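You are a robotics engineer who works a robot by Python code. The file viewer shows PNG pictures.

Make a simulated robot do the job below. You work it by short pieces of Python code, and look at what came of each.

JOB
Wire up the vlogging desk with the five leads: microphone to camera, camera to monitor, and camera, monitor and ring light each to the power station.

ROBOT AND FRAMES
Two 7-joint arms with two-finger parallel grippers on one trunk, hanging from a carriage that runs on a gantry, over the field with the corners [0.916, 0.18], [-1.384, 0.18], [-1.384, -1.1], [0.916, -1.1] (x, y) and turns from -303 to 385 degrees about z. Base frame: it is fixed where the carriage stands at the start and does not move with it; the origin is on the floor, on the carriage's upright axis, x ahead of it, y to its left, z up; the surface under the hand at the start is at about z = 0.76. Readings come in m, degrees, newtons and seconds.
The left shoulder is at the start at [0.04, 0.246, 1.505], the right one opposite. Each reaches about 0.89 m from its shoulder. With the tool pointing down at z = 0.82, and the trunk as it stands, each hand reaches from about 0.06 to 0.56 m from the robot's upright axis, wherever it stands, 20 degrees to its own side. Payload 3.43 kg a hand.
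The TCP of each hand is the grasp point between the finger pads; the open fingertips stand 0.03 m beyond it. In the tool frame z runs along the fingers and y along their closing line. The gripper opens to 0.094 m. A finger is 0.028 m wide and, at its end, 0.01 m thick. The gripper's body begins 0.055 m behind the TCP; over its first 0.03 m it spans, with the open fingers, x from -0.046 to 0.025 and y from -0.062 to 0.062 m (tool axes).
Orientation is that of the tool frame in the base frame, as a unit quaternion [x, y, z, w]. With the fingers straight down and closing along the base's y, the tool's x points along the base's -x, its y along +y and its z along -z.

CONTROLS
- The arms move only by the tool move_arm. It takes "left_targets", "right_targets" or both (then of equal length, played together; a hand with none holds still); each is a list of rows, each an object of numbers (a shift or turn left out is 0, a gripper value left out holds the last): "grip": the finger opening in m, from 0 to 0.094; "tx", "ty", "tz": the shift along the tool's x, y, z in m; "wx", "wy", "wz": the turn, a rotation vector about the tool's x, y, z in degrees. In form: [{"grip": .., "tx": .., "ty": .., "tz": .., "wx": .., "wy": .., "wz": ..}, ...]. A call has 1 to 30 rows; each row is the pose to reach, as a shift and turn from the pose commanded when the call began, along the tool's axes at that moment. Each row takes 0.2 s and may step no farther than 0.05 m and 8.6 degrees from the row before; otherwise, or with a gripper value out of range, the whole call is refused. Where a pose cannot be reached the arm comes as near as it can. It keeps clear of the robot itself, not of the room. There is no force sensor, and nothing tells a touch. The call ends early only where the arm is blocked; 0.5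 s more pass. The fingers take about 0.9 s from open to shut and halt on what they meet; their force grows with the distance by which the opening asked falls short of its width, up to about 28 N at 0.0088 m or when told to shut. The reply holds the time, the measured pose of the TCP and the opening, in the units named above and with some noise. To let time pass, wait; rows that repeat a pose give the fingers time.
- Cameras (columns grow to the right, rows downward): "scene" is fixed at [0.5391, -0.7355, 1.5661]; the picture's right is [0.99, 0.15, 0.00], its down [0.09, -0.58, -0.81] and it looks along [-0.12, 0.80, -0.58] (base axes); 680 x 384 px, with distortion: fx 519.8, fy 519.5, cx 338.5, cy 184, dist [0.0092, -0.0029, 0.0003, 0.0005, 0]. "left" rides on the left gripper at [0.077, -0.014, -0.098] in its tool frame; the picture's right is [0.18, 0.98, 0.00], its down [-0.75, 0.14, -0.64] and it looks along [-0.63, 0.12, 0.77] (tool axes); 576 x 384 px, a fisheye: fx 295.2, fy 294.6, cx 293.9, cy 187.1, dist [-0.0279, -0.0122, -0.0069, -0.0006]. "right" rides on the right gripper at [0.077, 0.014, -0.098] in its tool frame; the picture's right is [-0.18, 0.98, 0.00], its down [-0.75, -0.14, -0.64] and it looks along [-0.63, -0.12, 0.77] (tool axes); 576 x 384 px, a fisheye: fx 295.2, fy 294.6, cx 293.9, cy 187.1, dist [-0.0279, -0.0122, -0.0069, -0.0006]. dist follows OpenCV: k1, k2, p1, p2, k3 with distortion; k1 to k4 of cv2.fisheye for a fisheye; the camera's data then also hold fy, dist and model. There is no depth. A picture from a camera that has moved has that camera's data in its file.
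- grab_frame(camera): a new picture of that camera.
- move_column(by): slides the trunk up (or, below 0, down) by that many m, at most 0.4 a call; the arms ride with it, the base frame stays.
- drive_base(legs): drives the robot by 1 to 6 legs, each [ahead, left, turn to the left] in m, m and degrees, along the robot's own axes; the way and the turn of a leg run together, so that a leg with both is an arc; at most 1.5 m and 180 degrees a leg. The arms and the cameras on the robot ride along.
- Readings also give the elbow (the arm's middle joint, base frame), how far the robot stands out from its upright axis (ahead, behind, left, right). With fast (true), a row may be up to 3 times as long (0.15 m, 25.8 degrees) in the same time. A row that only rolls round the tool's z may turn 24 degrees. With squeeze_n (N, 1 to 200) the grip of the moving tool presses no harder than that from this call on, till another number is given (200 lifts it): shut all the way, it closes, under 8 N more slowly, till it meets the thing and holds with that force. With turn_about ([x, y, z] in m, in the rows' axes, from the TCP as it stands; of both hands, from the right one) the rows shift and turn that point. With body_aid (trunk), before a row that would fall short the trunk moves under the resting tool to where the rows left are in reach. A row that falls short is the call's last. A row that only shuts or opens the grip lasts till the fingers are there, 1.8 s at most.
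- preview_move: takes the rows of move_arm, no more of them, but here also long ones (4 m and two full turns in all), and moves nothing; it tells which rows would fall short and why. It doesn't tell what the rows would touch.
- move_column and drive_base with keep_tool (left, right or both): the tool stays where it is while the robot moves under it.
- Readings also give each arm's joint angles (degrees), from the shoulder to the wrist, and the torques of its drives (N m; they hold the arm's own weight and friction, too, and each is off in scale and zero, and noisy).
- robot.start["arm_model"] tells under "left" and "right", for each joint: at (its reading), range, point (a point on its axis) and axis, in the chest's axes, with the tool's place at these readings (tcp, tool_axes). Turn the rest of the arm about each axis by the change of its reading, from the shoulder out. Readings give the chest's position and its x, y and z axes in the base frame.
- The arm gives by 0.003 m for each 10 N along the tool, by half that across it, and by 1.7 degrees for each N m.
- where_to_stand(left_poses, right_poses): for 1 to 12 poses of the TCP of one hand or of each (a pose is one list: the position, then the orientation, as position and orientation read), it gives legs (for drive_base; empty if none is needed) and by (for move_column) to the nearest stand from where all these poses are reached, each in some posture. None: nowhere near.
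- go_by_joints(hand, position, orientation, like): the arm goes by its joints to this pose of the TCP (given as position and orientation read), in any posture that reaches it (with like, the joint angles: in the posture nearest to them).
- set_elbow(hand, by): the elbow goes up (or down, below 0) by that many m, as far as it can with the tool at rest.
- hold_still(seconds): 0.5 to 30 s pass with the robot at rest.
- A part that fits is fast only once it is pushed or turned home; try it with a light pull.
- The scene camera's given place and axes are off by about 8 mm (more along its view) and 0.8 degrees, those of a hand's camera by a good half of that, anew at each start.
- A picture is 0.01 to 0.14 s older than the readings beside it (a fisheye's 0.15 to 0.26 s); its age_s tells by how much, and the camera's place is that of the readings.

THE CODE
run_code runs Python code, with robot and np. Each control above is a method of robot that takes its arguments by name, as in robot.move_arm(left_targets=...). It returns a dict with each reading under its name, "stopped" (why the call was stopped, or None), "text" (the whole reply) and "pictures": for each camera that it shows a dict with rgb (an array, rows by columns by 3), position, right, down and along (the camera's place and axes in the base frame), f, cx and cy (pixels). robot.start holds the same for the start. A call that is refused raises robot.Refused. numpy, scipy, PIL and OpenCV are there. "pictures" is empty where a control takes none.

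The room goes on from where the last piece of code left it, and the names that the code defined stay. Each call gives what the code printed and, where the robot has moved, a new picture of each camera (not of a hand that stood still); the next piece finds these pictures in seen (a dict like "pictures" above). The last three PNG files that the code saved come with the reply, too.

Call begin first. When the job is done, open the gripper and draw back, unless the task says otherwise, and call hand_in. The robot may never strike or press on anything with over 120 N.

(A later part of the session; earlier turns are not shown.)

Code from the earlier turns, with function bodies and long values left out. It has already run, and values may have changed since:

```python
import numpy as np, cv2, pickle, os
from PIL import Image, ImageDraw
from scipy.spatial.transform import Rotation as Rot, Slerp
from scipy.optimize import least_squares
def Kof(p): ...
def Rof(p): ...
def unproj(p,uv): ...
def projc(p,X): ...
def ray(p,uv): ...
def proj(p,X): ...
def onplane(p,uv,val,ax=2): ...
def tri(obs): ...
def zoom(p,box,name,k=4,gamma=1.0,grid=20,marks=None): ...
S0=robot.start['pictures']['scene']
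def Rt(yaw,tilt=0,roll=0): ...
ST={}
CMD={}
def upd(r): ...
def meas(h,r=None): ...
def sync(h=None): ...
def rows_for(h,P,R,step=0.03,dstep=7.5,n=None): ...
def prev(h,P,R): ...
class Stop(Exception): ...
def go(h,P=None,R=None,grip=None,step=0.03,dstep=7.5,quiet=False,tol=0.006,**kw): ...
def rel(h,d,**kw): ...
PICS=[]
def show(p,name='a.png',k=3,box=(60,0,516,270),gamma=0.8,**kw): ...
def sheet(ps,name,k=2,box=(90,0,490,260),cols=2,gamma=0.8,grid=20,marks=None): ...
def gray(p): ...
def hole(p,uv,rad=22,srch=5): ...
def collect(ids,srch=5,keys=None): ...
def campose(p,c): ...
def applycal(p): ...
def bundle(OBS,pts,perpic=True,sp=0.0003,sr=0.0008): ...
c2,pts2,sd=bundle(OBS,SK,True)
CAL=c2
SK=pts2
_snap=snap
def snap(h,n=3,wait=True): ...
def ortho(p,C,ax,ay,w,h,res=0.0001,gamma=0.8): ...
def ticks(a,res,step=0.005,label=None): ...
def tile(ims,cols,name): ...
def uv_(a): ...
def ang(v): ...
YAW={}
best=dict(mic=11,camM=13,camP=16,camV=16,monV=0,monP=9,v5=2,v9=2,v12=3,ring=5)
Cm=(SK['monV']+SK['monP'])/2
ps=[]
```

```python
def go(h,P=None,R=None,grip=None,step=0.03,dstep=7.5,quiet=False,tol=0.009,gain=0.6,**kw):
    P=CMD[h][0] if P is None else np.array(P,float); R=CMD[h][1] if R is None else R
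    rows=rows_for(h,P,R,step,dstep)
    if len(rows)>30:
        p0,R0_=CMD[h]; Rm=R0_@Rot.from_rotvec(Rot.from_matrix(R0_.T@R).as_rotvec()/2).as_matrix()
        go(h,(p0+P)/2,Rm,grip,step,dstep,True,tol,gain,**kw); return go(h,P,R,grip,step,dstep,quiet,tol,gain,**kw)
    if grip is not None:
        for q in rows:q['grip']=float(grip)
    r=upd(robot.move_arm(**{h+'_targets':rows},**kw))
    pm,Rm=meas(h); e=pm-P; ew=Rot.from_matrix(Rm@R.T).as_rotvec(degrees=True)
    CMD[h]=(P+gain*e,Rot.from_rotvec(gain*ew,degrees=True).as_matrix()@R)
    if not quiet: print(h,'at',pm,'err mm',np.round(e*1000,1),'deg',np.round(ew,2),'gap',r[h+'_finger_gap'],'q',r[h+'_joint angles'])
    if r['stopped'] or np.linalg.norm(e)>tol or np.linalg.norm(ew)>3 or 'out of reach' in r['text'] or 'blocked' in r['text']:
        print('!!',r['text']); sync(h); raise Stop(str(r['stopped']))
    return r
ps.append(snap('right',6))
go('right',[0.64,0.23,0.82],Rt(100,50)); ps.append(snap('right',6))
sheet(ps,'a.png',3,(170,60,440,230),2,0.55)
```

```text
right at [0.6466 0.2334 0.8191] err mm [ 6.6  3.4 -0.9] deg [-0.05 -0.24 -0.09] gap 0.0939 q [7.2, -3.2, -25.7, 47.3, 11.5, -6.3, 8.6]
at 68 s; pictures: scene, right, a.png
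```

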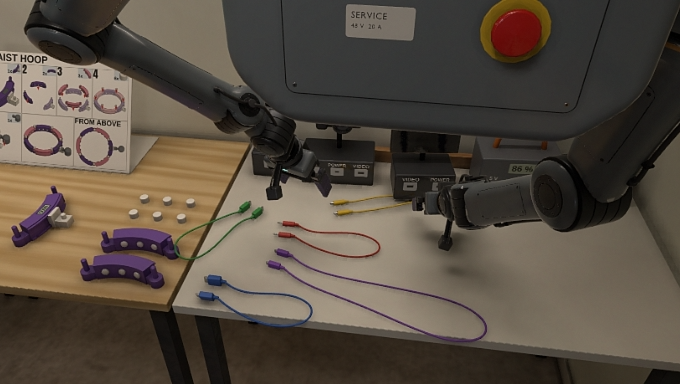

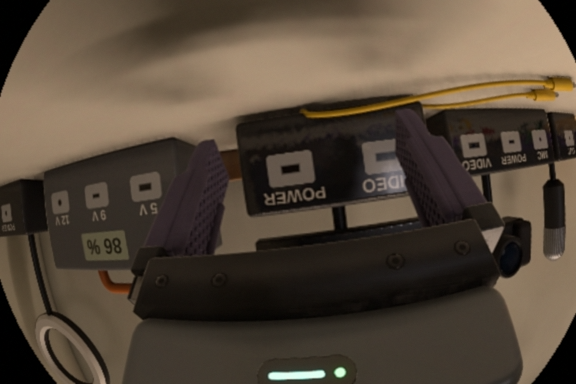

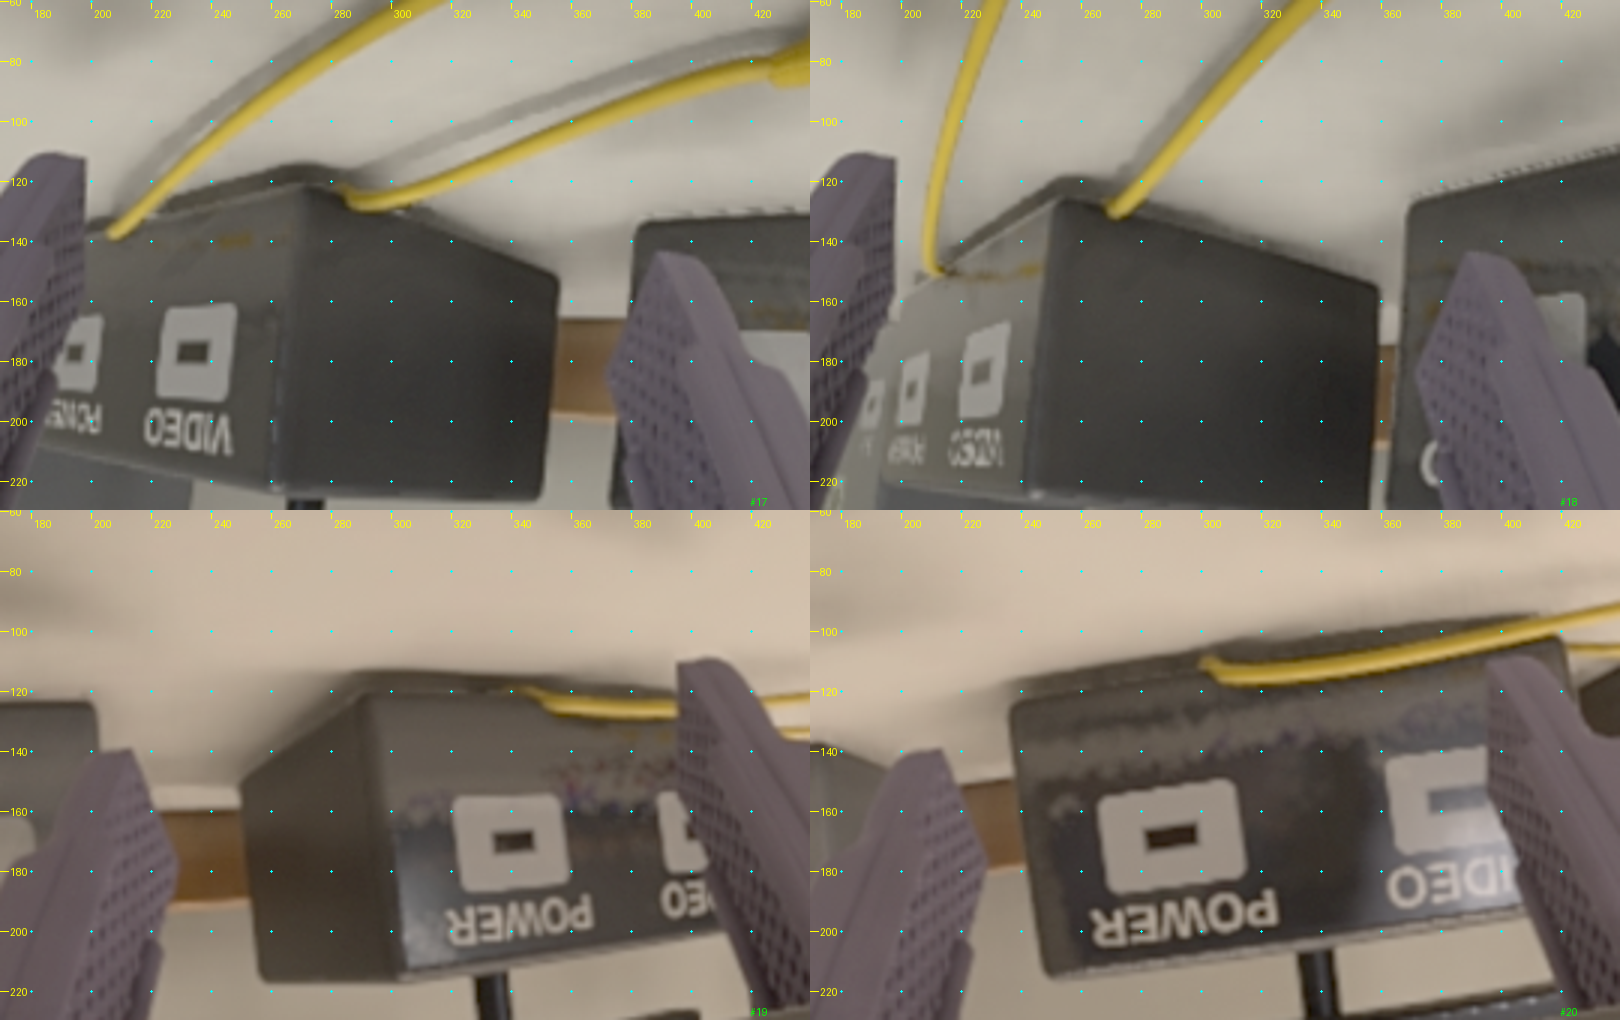

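```python
for q in PICS[14:]: print(q['id'],q['tp'],q['tp']-q['cmd'][0],q['tR'].T@(q['nP']-q['tp']))
def onpl(p,uv,C,n):
    d=ray(p,uv); t=((np.array(C)-p['position'])@n)/(d@n); return p['position']+d*t[:,None]
ex=uv_(YAW['monV']-90); ey=uv_(YAW['monV'])
def loc(X): return np.c_[(X-Cm)@ex,(X-Cm)@ey,X[:,2]]
print(loc(onpl(PICS[17],[(270,121),(356,151),(262,223),(350,226)],Cm-0.0735*ex,ex)))
print(loc(onpl(PICS[18],[(252,126),(359,155),(244,225)],Cm-0.0735*ex,ex)))
print(loc(onpl(PICS[19],[(291,121),(249,151),(303,214),(256,216)],Cm+0.0735*ex,ex)))
print('rail foot',onplane(PICS[19],[(230,159),(245,159)],0.7615),onplane(PICS[17],[(360,166),(375,166)],0.7615),onplane(PICS[8],[(370,199),(410,194)],0.7615),onplane(PICS[15],[(345,170),(370,170)],0.7615))
go('right',[0.66,0.15,0.98],Rt(90,20))
go('right',[0.62,0.27,1.1],Rt(90,-5)); pa=snap('right')
go('right',[0.72,0.24,1.08],Rt(130,10)); pb=snap('right')
sheet([pa,pb],'a.png',3,(150,0,480,260),1,0.6)
```

```text
14 [0.4004 0.2599 0.8786] [ 0.0004 -0.0001 -0.0014] [ 0.0763 -0.0141 -0.0979]
15 [0.5005 0.2204 0.8605] [0.0005 0.0004 0.0005] [ 0.0776 -0.0142 -0.0976]
16 [0.4481 0.2813 0.84  ] [-0.0019  0.0013  0.    ] [ 0.0782 -0.0156 -0.0978]
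17 [0.4802 0.2597 0.8185] [ 0.0002 -0.0003 -0.0015] [ 0.0767 -0.0131 -0.099 ]
18 [0.4612 0.2833 0.8213] [ 0.0003 -0.0003 -0.0003] [ 0.0775 -0.0156 -0.098 ]
19 [0.7251 0.2562 0.8228] [ 0.0002  0.     -0.0001] [ 0.0793  0.0123 -0.0982]
20 [0.6456 0.2336 0.8199] [0.0016 0.0016 0.0004] [ 0.0766  0.0142 -0.0981]
[[-0.0735 -0.0011  0.7688]
 [-0.0735  0.1068  0.7624]
 [-0.0735  0.0052  0.8396]
 [-0.0735  0.1109  0.8343]]
[[-0.0735 -0.0025  0.7691]
 [-0.0735  0.1037  0.7631]
 [-0.0735  0.003   0.8392]]
[[0.0735 0.001  0.7675]
 [0.0735 0.1108 0.7623]
 [0.0735 0.0025 0.8372]
 [0.0735 0.1138 0.833 ]]
rail foot [[0.6788 0.4744 0.7615]
 [0.6582 0.4764 0.7615]] [[0.5543 0.4817 0.7615]
 [0.534  0.4807 0.7615]] [[0.7139 0.4782 0.7615]
 [0.6521 0.4806 0.7615]] [[0.5353 0.4716 0.7615]
 [0.5018 0.4731 0.7615]]
right at [0.6598 0.1515 0.9811] err mm [-0.2  1.5  1.1] deg [0.12 0.05 0.17] gap 0.0939 q [-2.9, 4.6, -33.7, 98.9, 33.8, -74.6, -1.0]
right at [0.6224 0.2691 1.0968] err mm [ 2.4 -0.9 -3.2] deg [-0.19 -0.15  0.25] gap 0.0939 q [28.6, -10.4, -17.5, 73.8, 3.2, -108.9, 16.1]
right at [0.6547 0.2591 1.0908] err mm [-65.3  19.1  10.8] deg [ -9.47  -3.29 -26.66] gap 0.0939 q [22.8, -12.1, -4.2, 81.3, -29.1, -107.3, 22.5]
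!! time: 74.3
left_position: [0.342, 0.1498, 0.9207]
left_orientation: [-0.556, 0.79, 0.15, 0.211]
left_finger_gap: 0.0937
left_joint angles: [40.0, 50.6, -95.6, 96.8, -7.7, -36.2, 82.8]
left_joint torques: [12.12, 5.07, 6.27, 4.61, 0.99, -0.01, -0.03]
left_elbow: [0.0698, -0.0729, 1.321]
right_position: [0.6547, 0.2591, 1.0908]
right_orientation: [0.783, -0.621, -0.008, 0.008]
right_finger_gap: 0.0939
right_joint angles: [22.8, -12.1, -4.2, 81.3, -29.1, -107.3, 22.5]
right_joint torques: [16.1, -4.74, -1.31, 8.19, 0.07, -0.08, 0.13]
right_elbow: [0.7347, -0.0814, 1.2137]
right hand out of reach, approached as far as the arm can: row 3 (row 3: the arm would meet the robot's body; short by 0.017 m and 7.0 degrees)
right joints allow a turn about the tool's z of: [220.0, 0.0]
trunk travel left (down, up): [-0.738, 0.043]
robot x, y, heading: [0.5552, -0.2746, 89.1]
stands out: [0.59, 0.094, 0.562, 0.314]
chest position: [0.5559, -0.2751, 1.5067]
chest axes: [[0.0166, 0.9999, 0.0001], [-0.9999, 0.0166, 0.0], [0.0, -0.0001, 1.0]]
Traceback (most recent call last):
  File "code15", line 13, in <module>
    go('right',[0.72,0.24,1.08],Rt(130,10)); pb=snap('right')
    ~~^^^^^^^^^^^^^^^^^^^^^^^^^^^^^^^^^^^^^
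  File "code14", line 15, in go
    print('!!',r['text']); sync(h); raise Stop(str(r['stopped']))
                                    ^^^^^^^^^^^^^^^^^^^^^^^^^^^^^
Stop: None
at 74 s; pictures: scene, right
```

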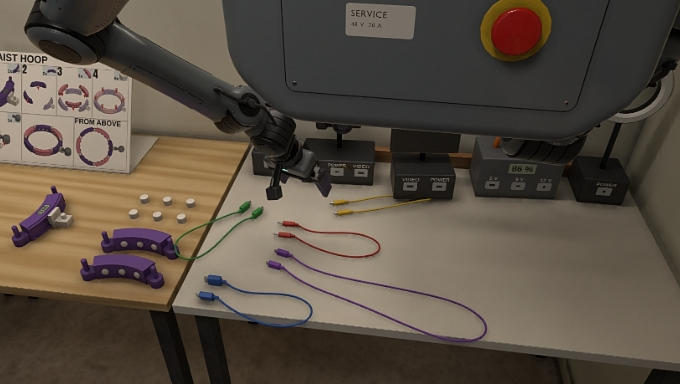

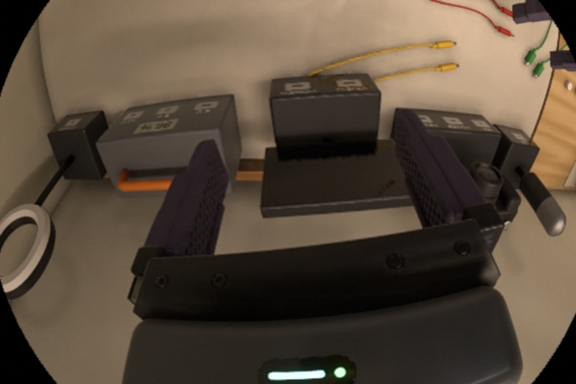

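```python
pb=snap('right')
sheet([pa,pb],'a.png',4,(220,40,440,240),2,0.55)
zoom(S0,(300,85,570,205),'b.png',6,0.7,10)
```

```text
at 75 s; pictures: scene, a.png, b.png
```

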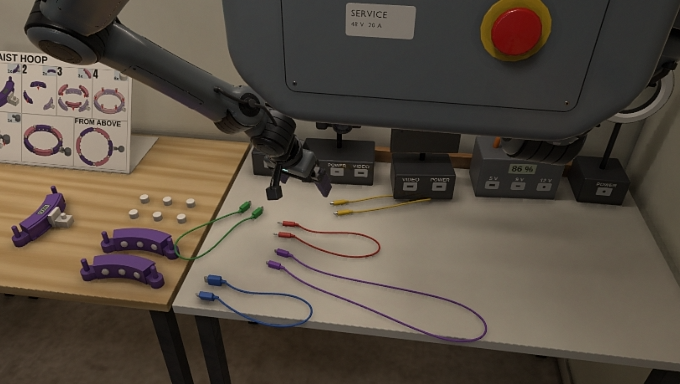

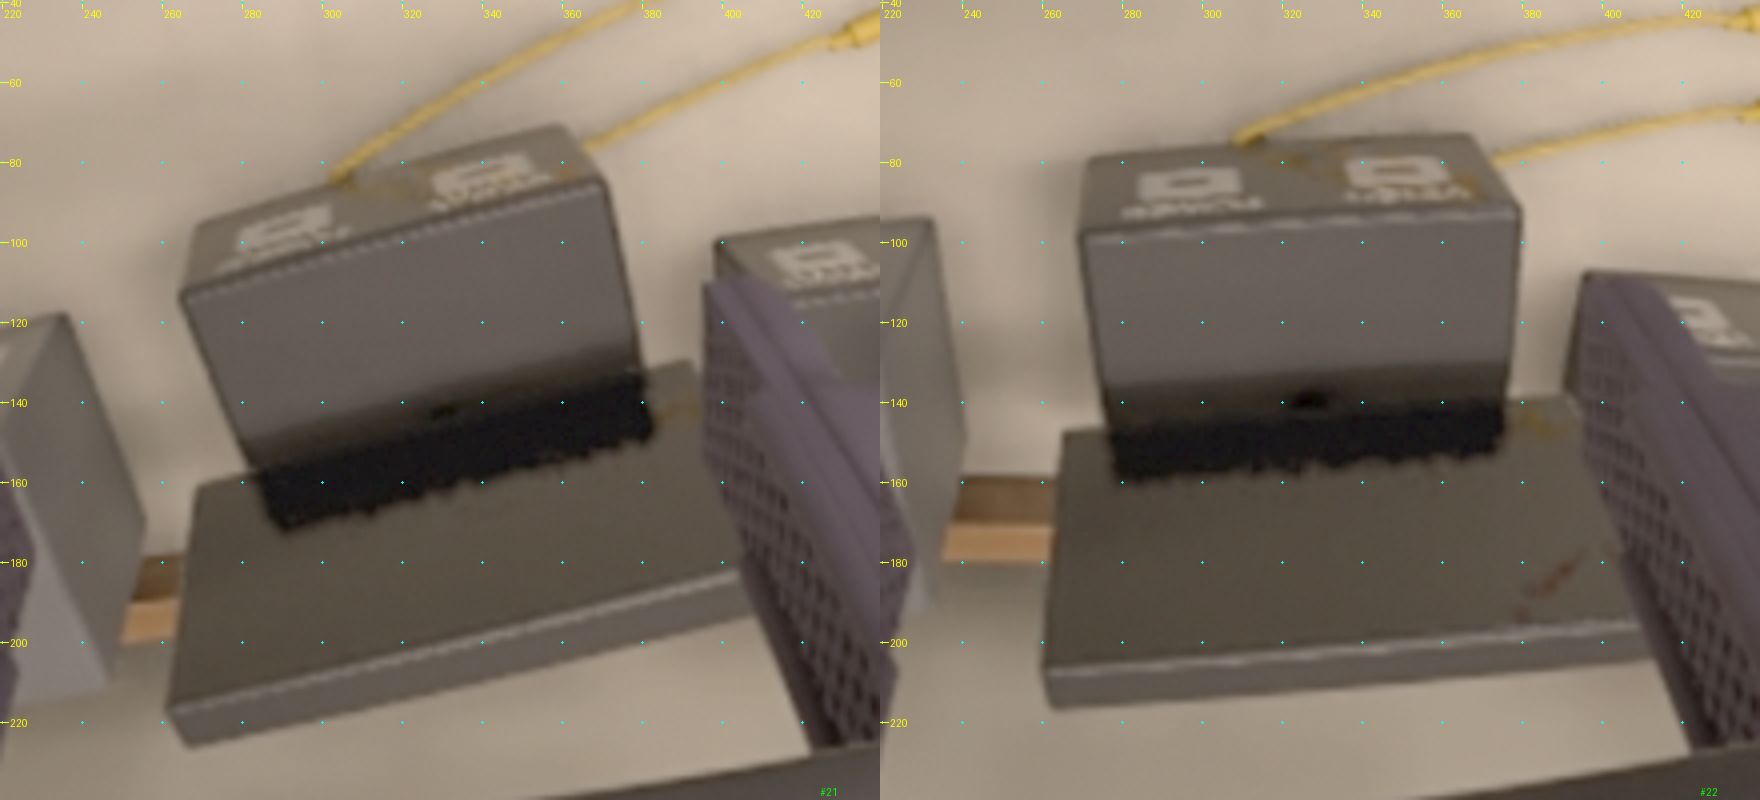

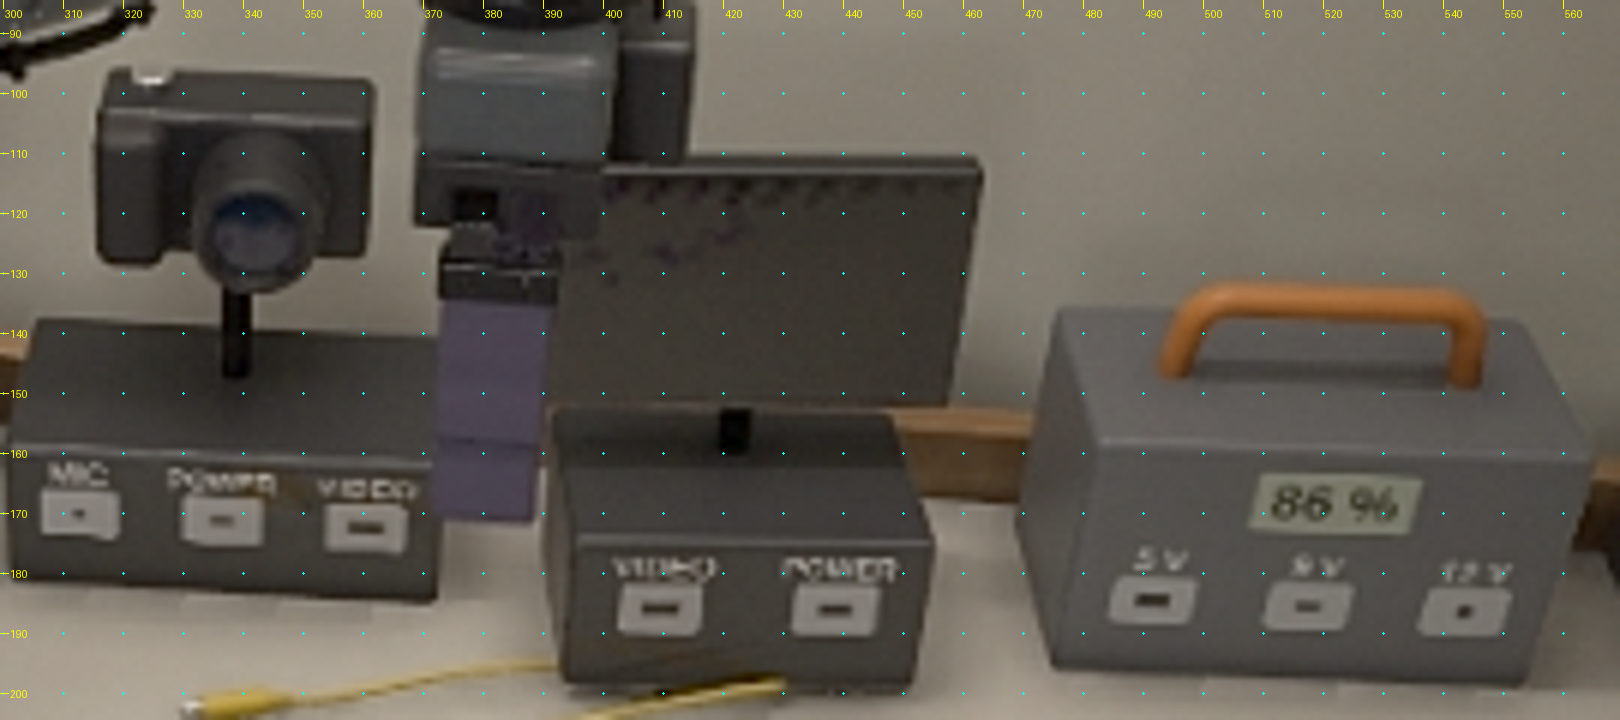

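```python
S0=dict(S0); S0['nP']=np.array(robot.start['pictures']['scene']['position']); S0['nR']=Rof(robot.start['pictures']['scene']); S0['cam']='scene'
so=dict(camM=(312.4,170),camP=(336.2,171.1),camV=(360.3,172.3),monV=(409.3,185.8),monP=(438.5,186),v5=(491.3,184.3),v9=(517.3,185.4),v12=(543.5,186.2),mic=(269.6,164),ring=(603.4,191.2))
def f(c):
    P,R=campose(S0,c); return np.r_[((projc(S0,(np.array([SK[k] for k in so])-P)@R)-np.array(list(so.values())))/0.3).ravel(),c[:3]/0.008,c[3:]/0.014]
s=least_squares(f,np.zeros(6),x_scale=1e-3); print(s.x,s.fun[:20]*.3); CAL['scene']=s.x; applycal(S0)
X,e=tri([(pa,(261,217)),(pb,(260,207)),(S0,(463,113))]); print('top right front',X,e,loc(X[None]))
X,e=tri([(pa,(266,226)),(pb,(262,216.5)),(S0,(462,110.3))]); print('top right back',X,e,loc(X[None]))
X,e=tri([(pa,(269,161)),(pb,(265,147)),(S0,(457,152)),(PICS[0],(232.5,231.5))]); print('bot right front',X,e,loc(X[None]))
X,e=tri([(pa,(392,129.5)),(pb,(391,138.5)),(PICS[0],(408.5,205.5))]); print('bot left front',X,e,loc(X[None]))
X,e=tri([(S0,(342,124)),(PICS[0],(530,258)),(PICS[20],(512,257))]); print('lens front',X,e)
X,e=tri([(S0,(422,159.5)),(PICS[0],(316,190)),(PICS[9],(308,202))]); print('post',X,e,loc(X[None]))
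```

```text
[-0.0037  0.0013 -0.0066 -0.0076  0.0146  0.0009] [ 0.0815 -0.0238  0.0763  0.0796 -0.0862  0.109  -0.0173 -0.0645 -0.0788 -0.0193  0.0279  0.1437 -0.0622  0.0058 -0.1637  0.1717 -0.0296 -0.1541  0.2385
 -0.2422]
top right front [0.6877 0.3881 0.9777] [[0.3, -0.8], [-0.1, 0.7], [0.1, 0.0]] [[0.0837 0.0626 0.9777]]
top right back [0.686  0.4019 0.9774] [[0.1, -0.5], [-0.0, 0.5], [0.1, 0.0]] [[0.0838 0.0766 0.9774]]
bot right front [0.6886 0.385  0.8688] [[-0.0, -0.2], [-0.0, 0.5], [0.1, 0.3], [0.2, 0.4]] [[0.0842 0.0595 0.8688]]
bot left front [0.5221 0.364  0.8684] [[0.1, -0.5], [0.3, 0.5], [-0.8, -0.1]] [[-0.0836  0.0603  0.8684]]
lens front [0.4004 0.3566 0.9412] [[-0.4, 0.1], [-1.1, -1.0], [0.2, 1.3]]
post [0.6038 0.3894 0.8362] [[-0.5, -0.0], [-1.2, -0.1], [-0.1, 0.3]] [[0.0007 0.0749 0.8362]]
at 75 s; pictures: none, as the robot has not moved
```

```python
go('right',[0.75,0.15,1.05],Rt(90,15))
go('left',[0.28,0.1,1.0],Rt(90,10))
r=upd(robot.set_elbow(hand='left',by=-0.15)); print(r['text']); 
r=upd(robot.move_column(by=-0.06)); print(r['text']); sync()
```

```text
right at [0.7494 0.1548 1.0519] err mm [-0.6  4.8  1.9] deg [ 0.11 -0.02  0.16] gap 0.0939 q [-4.8, -0.6, -2.0, 111.3, -34.1, -91.9, 34.8]
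left at [0.2825 0.1004 1.0003] err mm [2.5 0.4 0.3] deg [-0.02 -0.1   0.24] gap 0.0937 q [45.9, 58.4, -82.7, 110.3, -57.7, -37.7, 130.0]
time: 79.7
left_position: [0.2822, 0.1003, 1.0006]
left_orientation: [0.706, -0.703, -0.061, -0.061]
left_finger_gap: 0.0937
left_joint angles: [2.9, 37.0, -18.1, 106.6, -83.2, -58.0, 109.6]
left_joint torques: [9.7, 7.23, 4.67, 6.32, 0.36, -0.16, 0.02]
left_elbow: [0.1185, -0.185, 1.2315]
right_position: [0.7491, 0.1545, 1.0515]
right_orientation: [0.702, -0.7, -0.091, -0.092]
right_finger_gap: 0.0939
right_joint angles: [-4.8, -0.7, -2.0, 111.2, -34.1, -92.0, 34.7]
right_joint torques: [8.2, -0.07, 0.11, 8.97, 0.26, 0.14, 0.19]
right_elbow: [0.797, -0.2365, 1.1679]
trunk travel left (down, up): [-0.738, 0.043]
robot x, y, heading: [0.5552, -0.2746, 89.1]
stands out: [0.462, 0.094, 0.524, 0.304]
chest position: [0.5552, -0.2749, 1.5056]
chest axes: [[0.0166, 0.9999, 0.0001], [-0.9999, 0.0166, 0.0001], [0.0001, -0.0001, 1.0]]
time: 81.0
left_position: [0.2833, 0.1006, 0.9427]
left_orientation: [0.706, -0.703, -0.061, -0.062]
left_finger_gap: 0.0937
left_joint angles: [2.9, 36.8, -18.0, 106.6, -83.6, -58.1, 109.9]
left_joint torques: [8.96, 6.49, 4.83, 6.02, 0.36, -0.16, -0.06]
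left_elbow: [0.1153, -0.1792, 1.1667]
right_position: [0.7496, 0.1547, 0.9927]
right_orientation: [0.702, -0.7, -0.091, -0.092]
right_finger_gap: 0.0939
right_joint angles: [-4.9, -0.5, -2.4, 111.4, -32.7, -92.0, 33.6]
right_joint torques: [7.39, -0.14, -0.19, 8.9, 0.27, 0.25, 0.13]
right_elbow: [0.799, -0.2411, 1.1041]
trunk travel left (down, up): [-0.678, 0.103]
robot x, y, heading: [0.5552, -0.2746, 89.1]
stands out: [0.462, 0.094, 0.523, 0.304]
chest position: [0.5559, -0.2745, 1.4455]
chest axes: [[0.0166, 0.9999, 0.0001], [-0.9999, 0.0166, 0.0], [0.0, -0.0001, 1.0]]
at 81 s; pictures: scene, right, left
```

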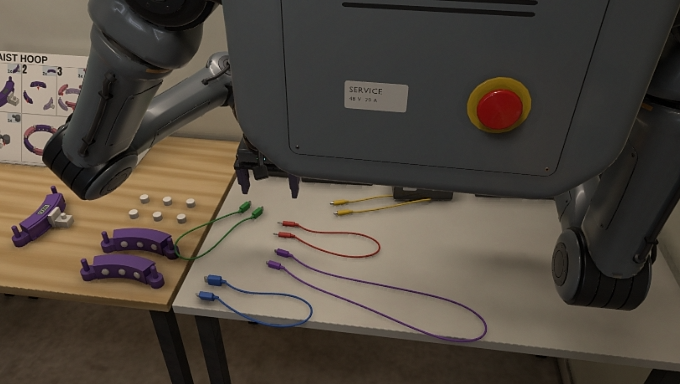

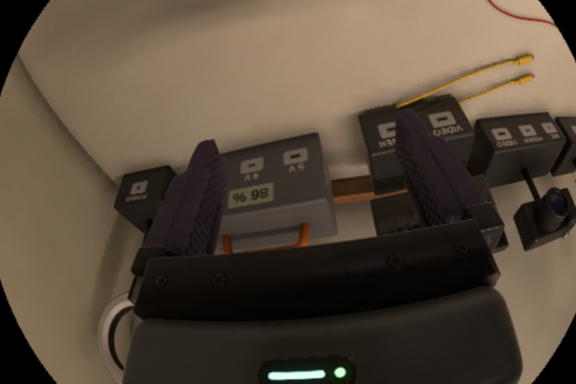

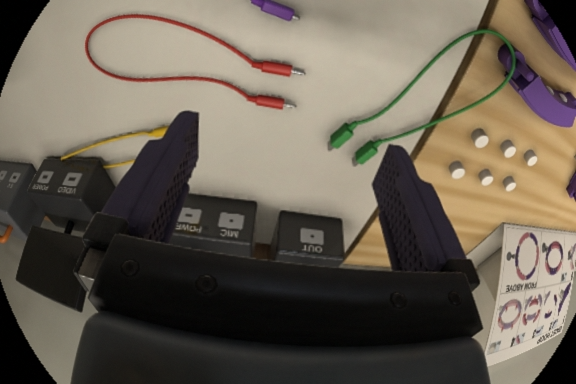

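```python
AM=robot.start['arm_model']
def chest(st=None):
    st=ST if st is None else st
    return np.array(st['chest position']),np.array(st['chest axes']).T
def fk(h,q,ch=None,pts=False):
    m=AM[h]; R=np.eye(3); t=np.zeros(3); P=[]
    for i in range(7):
        a=np.array(m['axis'][i]);a=a/np.linalg.norm(a); p=np.array(m['point'][i]); P.append(R@p+t)
        Ri=Rot.from_rotvec(a*np.radians(q[i]-m['at'][i])).as_matrix()
        t=t+R@(p-Ri@p); R=R@Ri
    c,C=chest() if ch is None else ch
    tp=c+C@(R@np.array(m['tcp'])+t); tR=C@R@np.array(m['tool_axes']).T
    return (tp,tR,np.array([c+C@p for p in P])) if pts else (tp,tR)
def mkchest(x,y,hd,z): return np.array([x,y,z]),Rot.from_euler('z',hd,degrees=True).as_matrix()
def ik(h,P,R,q0=None,ch=None,w=None):
    rg=np.array(AM[h]['range']); sg=1 if h=='left' else -1
    pref=np.array([10,15,0,80,0,-55,0.]); w=np.array([.3,1,1,.2,1.2,.3,.4]) if w is None else w
    def f(q):
        p,r=fk(h,q,ch); return np.r_[(p-P)*2000,Rot.from_matrix(r@R.T).as_rotvec(degrees=True)*10,(q-pref)*w*0.02]
    s=least_squares(f,np.clip(pref if q0 is None else q0,rg[:,0]+6,rg[:,1]-6),bounds=(rg[:,0]+5,rg[:,1]-5))
    return s.x,np.linalg.norm(s.fun[:3])/2,np.linalg.norm(s.fun[3:6])/10
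def goj(h,P,R,like=None):
    q,e,ew=ik(h,np.array(P),R) if like is None else (np.array(like),0,0)
    r=upd(robot.go_by_joints(hand=h,position=[float(v) for v in P],orientation=[float(v) for v in Rot.from_matrix(R).as_quat()],like=[float(v) for v in q]))
    CMD[h]=(np.array(P,float),R.copy()); pm,Rm=meas(h)
    print(h,'goj at',pm,'err',np.round((pm-P)*1000,1),'q',r[h+'_joint angles'],'wanted',q.round(0))
    if r['stopped'] or np.linalg.norm(pm-P)>0.008: print(r['text']); sync(h); raise Stop()
    return r
for h in('left','right'): print(fk(h,ST[h+'_joint angles'])[0]-meas(h)[0])
print(ik('left',np.array([0.26,0.12,0.94]),Rt(90,10)))
goj('left',[0.26,0.12,0.94],Rt(90,10))
```

```text
[-0.0006 -0.0011 -0.0017]
[-0.0007 -0.0001 -0.0013]
(array([-11.572 ,  -4.2042,  10.8132, 110.1454,   1.6872, -88.1624, -12.3501]), np.float64(0.00042709361735143194), np.float64(0.00021476120478817624))
left goj at [0.2597 0.1196 0.9396] err [-0.3 -0.4 -0.4] q [-11.5, -4.6, 12.4, 110.1, -4.3, -88.2, -8.1] wanted [-12.  -4.  11. 110.   2. -88. -12.]
at 84 s; pictures: scene, left
```

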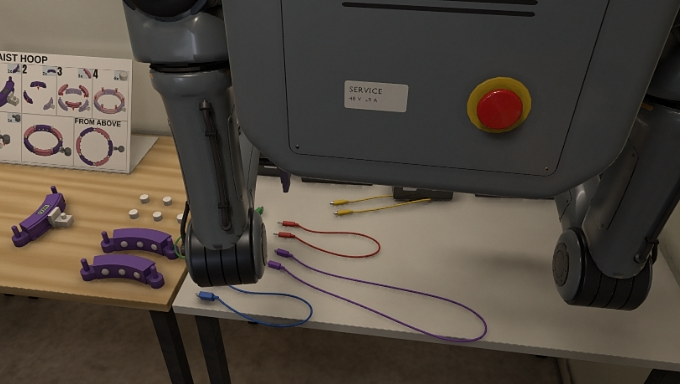

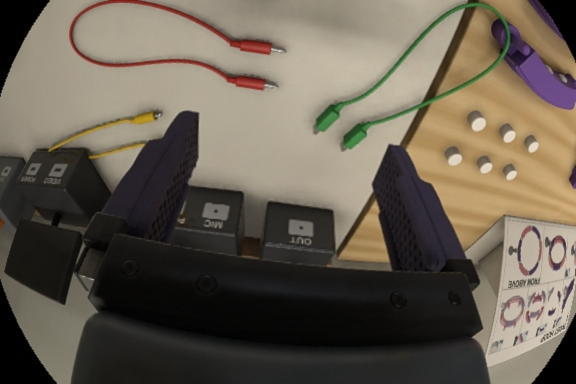

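```python
PL={}
ps=[]
for n,P,R in [('green',[0.19,0.215,0.825],Rt(90,0)),('gloop',[0.08,0.1,0.87],Rt(100,0)),('blue',[0.19,-0.04,0.825],Rt(90,0)),('purple',[0.295,0.06,0.825],Rt(90,0)),('red',[0.29,0.165,0.825],Rt(90,0)),('yellow',[0.40,0.25,0.825],Rt(90,10))]:
    go('left',P,R); p=snap('left',6); PL[n]=p; ps.append(p)
sheet(ps,'a.png',3,(150,20,420,200),2,0.8)
```

```text
left at [0.1902 0.2184 0.8266] err mm [0.2 3.4 1.6] deg [-0.24  0.24 -0.32] gap 0.0937 q [14.8, 4.3, 15.3, 61.7, -0.2, -77.2, -15.0]
left at [0.0795 0.099  0.8685] err mm [-0.5 -1.  -1.5] deg [ 0.18 -0.15  0.14] gap 0.0937 q [1.6, 1.3, 37.1, 84.8, -5.2, -86.8, -20.7]
left at [ 0.1919 -0.0408  0.8265] err mm [ 1.9 -0.8  1.5] deg [ 0.32 -0.    0.16] gap 0.0937 q [-23.3, -12.2, 30.4, 102.9, -8.6, -76.5, -22.9]
left at [0.2976 0.058  0.8253] err mm [ 2.6 -2.   0.3] deg [ 0.16 -0.16  0.16] gap 0.0937 q [-15.3, -2.3, 3.3, 94.9, 6.7, -79.3, -9.2]
left at [0.2885 0.1616 0.8248] err mm [-1.5 -3.4 -0.2] deg [-0.32 -0.16  0.16] gap 0.0937 q [2.4, -1.0, 4.4, 77.6, 5.7, -80.3, -8.9]
left at [0.4003 0.2513 0.822 ] err mm [ 0.3  1.3 -3. ] deg [ 0.06  0.34 -0.21] gap 0.0937 q [14.1, -5.4, -8.8, 61.4, 12.3, -65.8, -1.3]
at 96 s; pictures: scene, left, a.png
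```

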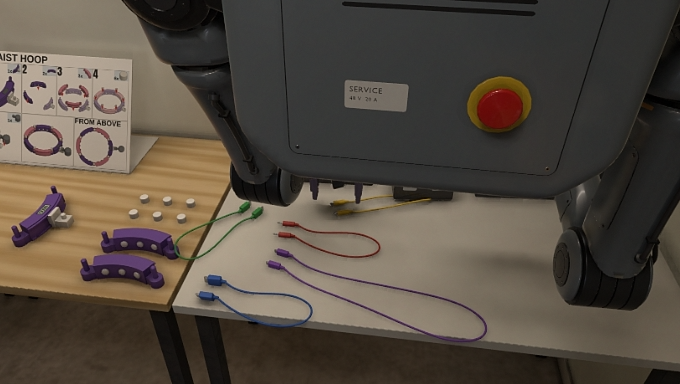

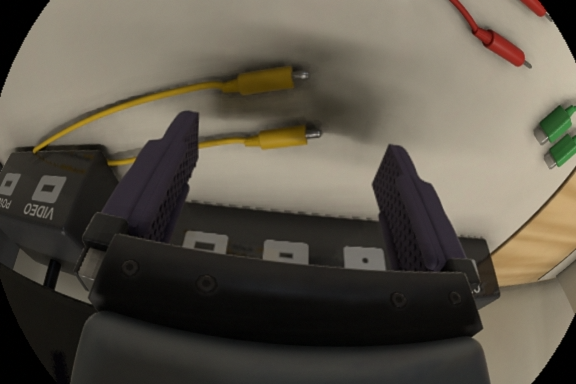

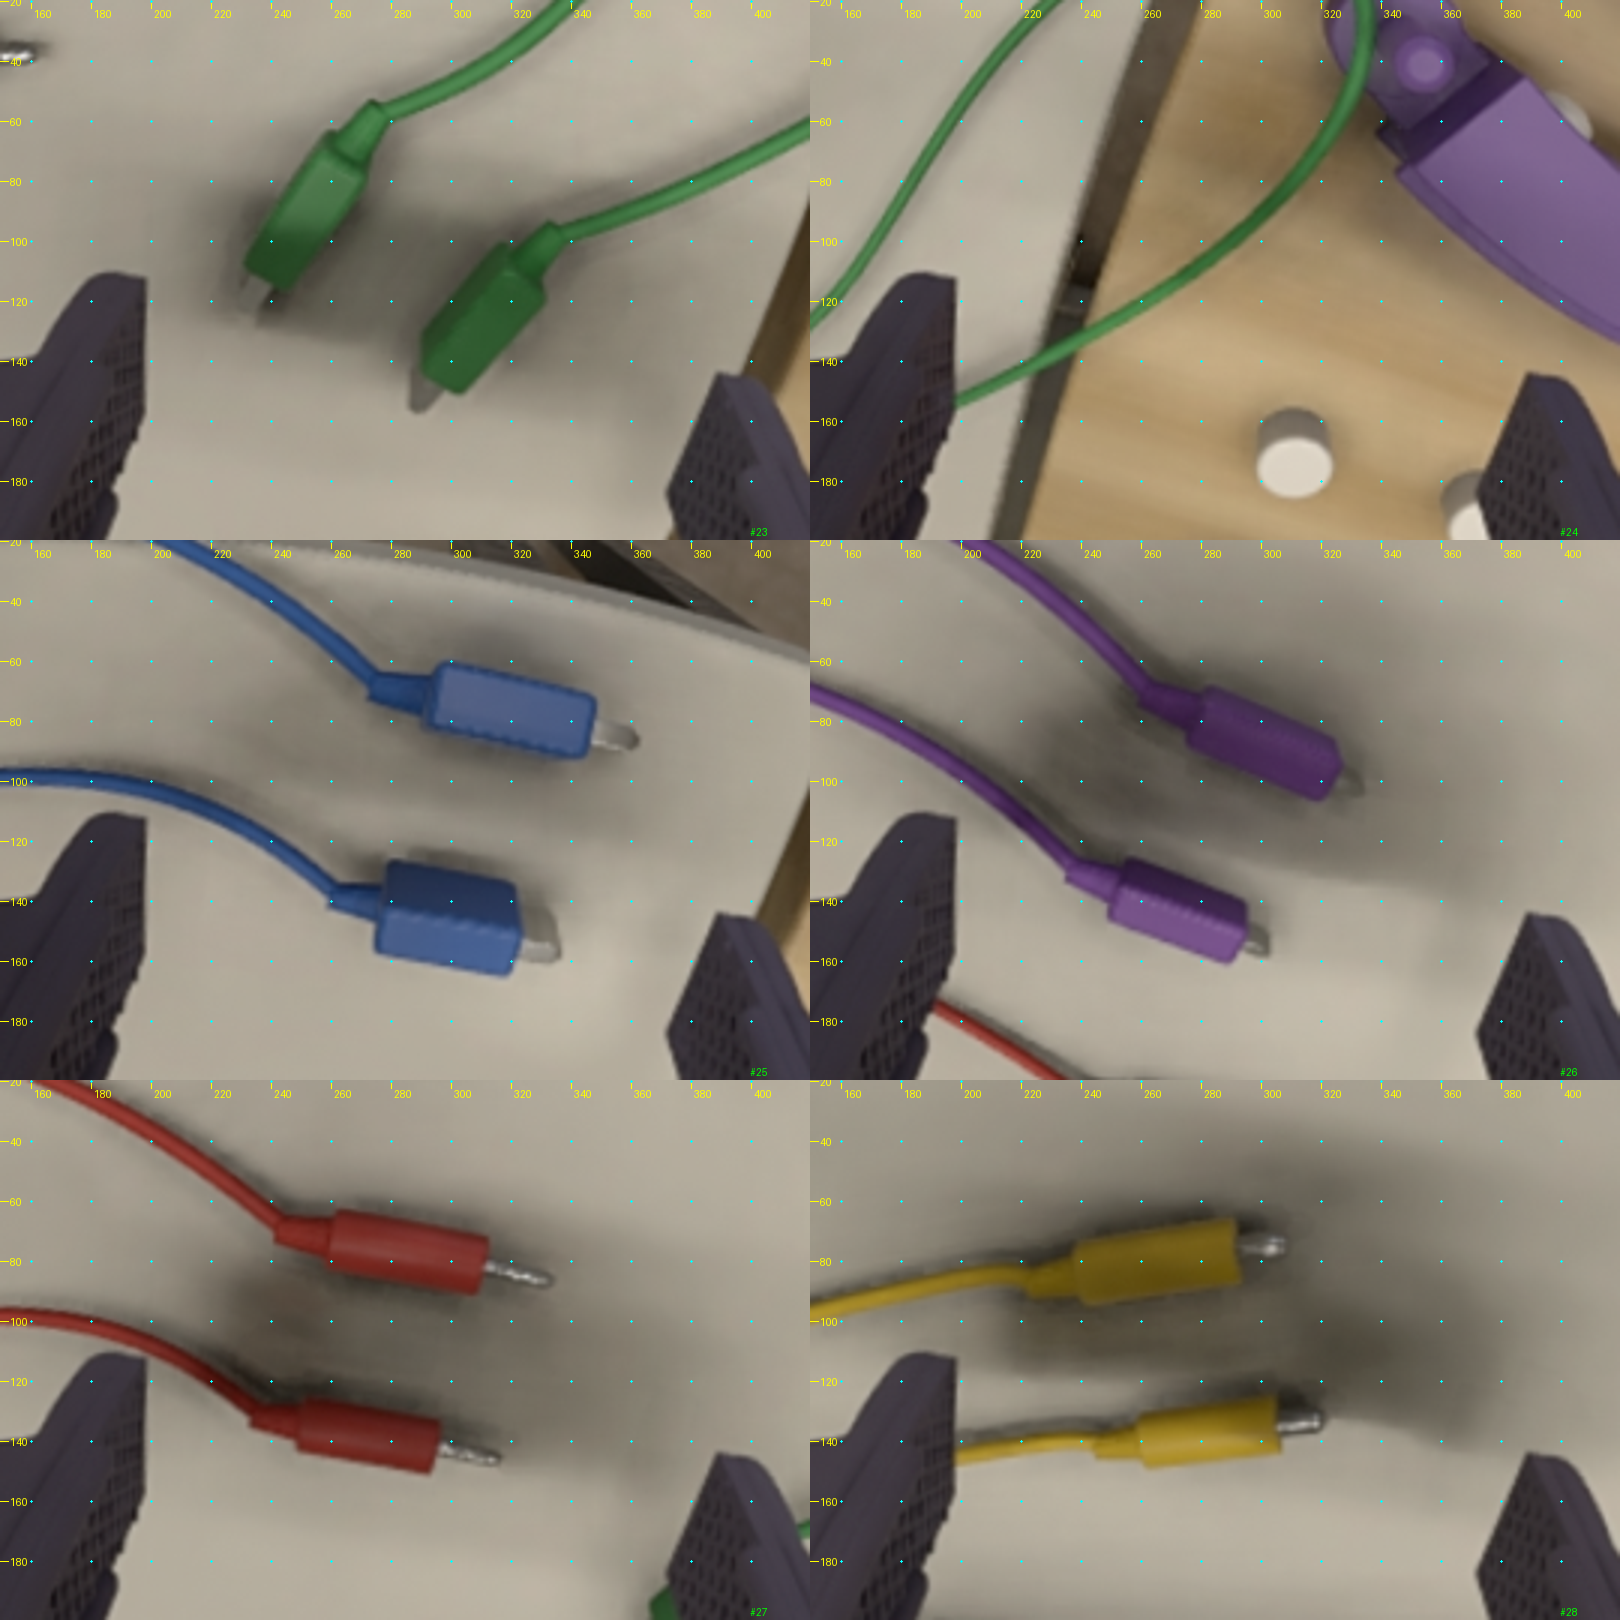

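```python
def mount(h):
    L=[q for q in PICS if q['cam']==h]
    t=np.mean([q['tR'].T@(q['nP']-q['tp']) for q in L],0); R=Rot.from_matrix(np.array([q['tR'].T@q['nR'] for q in L])).mean().as_matrix()
    print(h,t,np.std([q['tR'].T@(q['nP']-q['tp']) for q in L],0)*1000,R.T)
    return t,R
MN={}
for h,sg in(('left',-1),('right',1)):
    t,R=mount(h); MN[h]=(np.array([0.077,0.014*sg,-0.098]),R)
def toolcam(p):
    h=p['cam']; q=dict(p); q['nP'],q['nR']=MN[h]; return applycal(q)
ims=[]
for p in (PICS[27],PICS[9]):
    tc=toolcam(p); print(tc['position'])
    M=[proj(tc,[x,y,z])[0] for x in(-.014,0.014) for y in(-.047,.047,-0.057,0.057) for z in(0.03,0.0)]
    ims.append(np.array(zoom(p,(120,90,480,230),None,4,0.5,marks=M)))
tile(ims,1,'a.png')
PC=dict(green=[0.175,0.23],blue=[0.175,-0.03],purple=[0.29,0.07],red=[0.285,0.175],yellow=[0.40,0.27])
tile([ticks(ortho(PL[n],PC[n]+[0.768],[1,0,0],[0,-1,0],0.1,0.1,0.0002),0.0002,0.01,n+str(PC[n])) for n in PC],3,'b.png')
```

```text
left [ 0.0767 -0.0142 -0.0978] [0.8692 1.1484 0.4644] [[ 0.184   0.9829 -0.0003]
 [-0.753   0.1408 -0.6428]
 [-0.6317  0.1185  0.7661]]
right [ 0.0773  0.0141 -0.0984] [0.8795 0.9912 0.7679] [[-0.1846  0.9828  0.    ]
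 [-0.7537 -0.1415 -0.6418]
 [-0.6307 -0.1185  0.7669]]
[ 0.0782 -0.0122 -0.0963]
[ 0.0816  0.0083 -0.1027]
at 96 s; pictures: a.png, b.png
```

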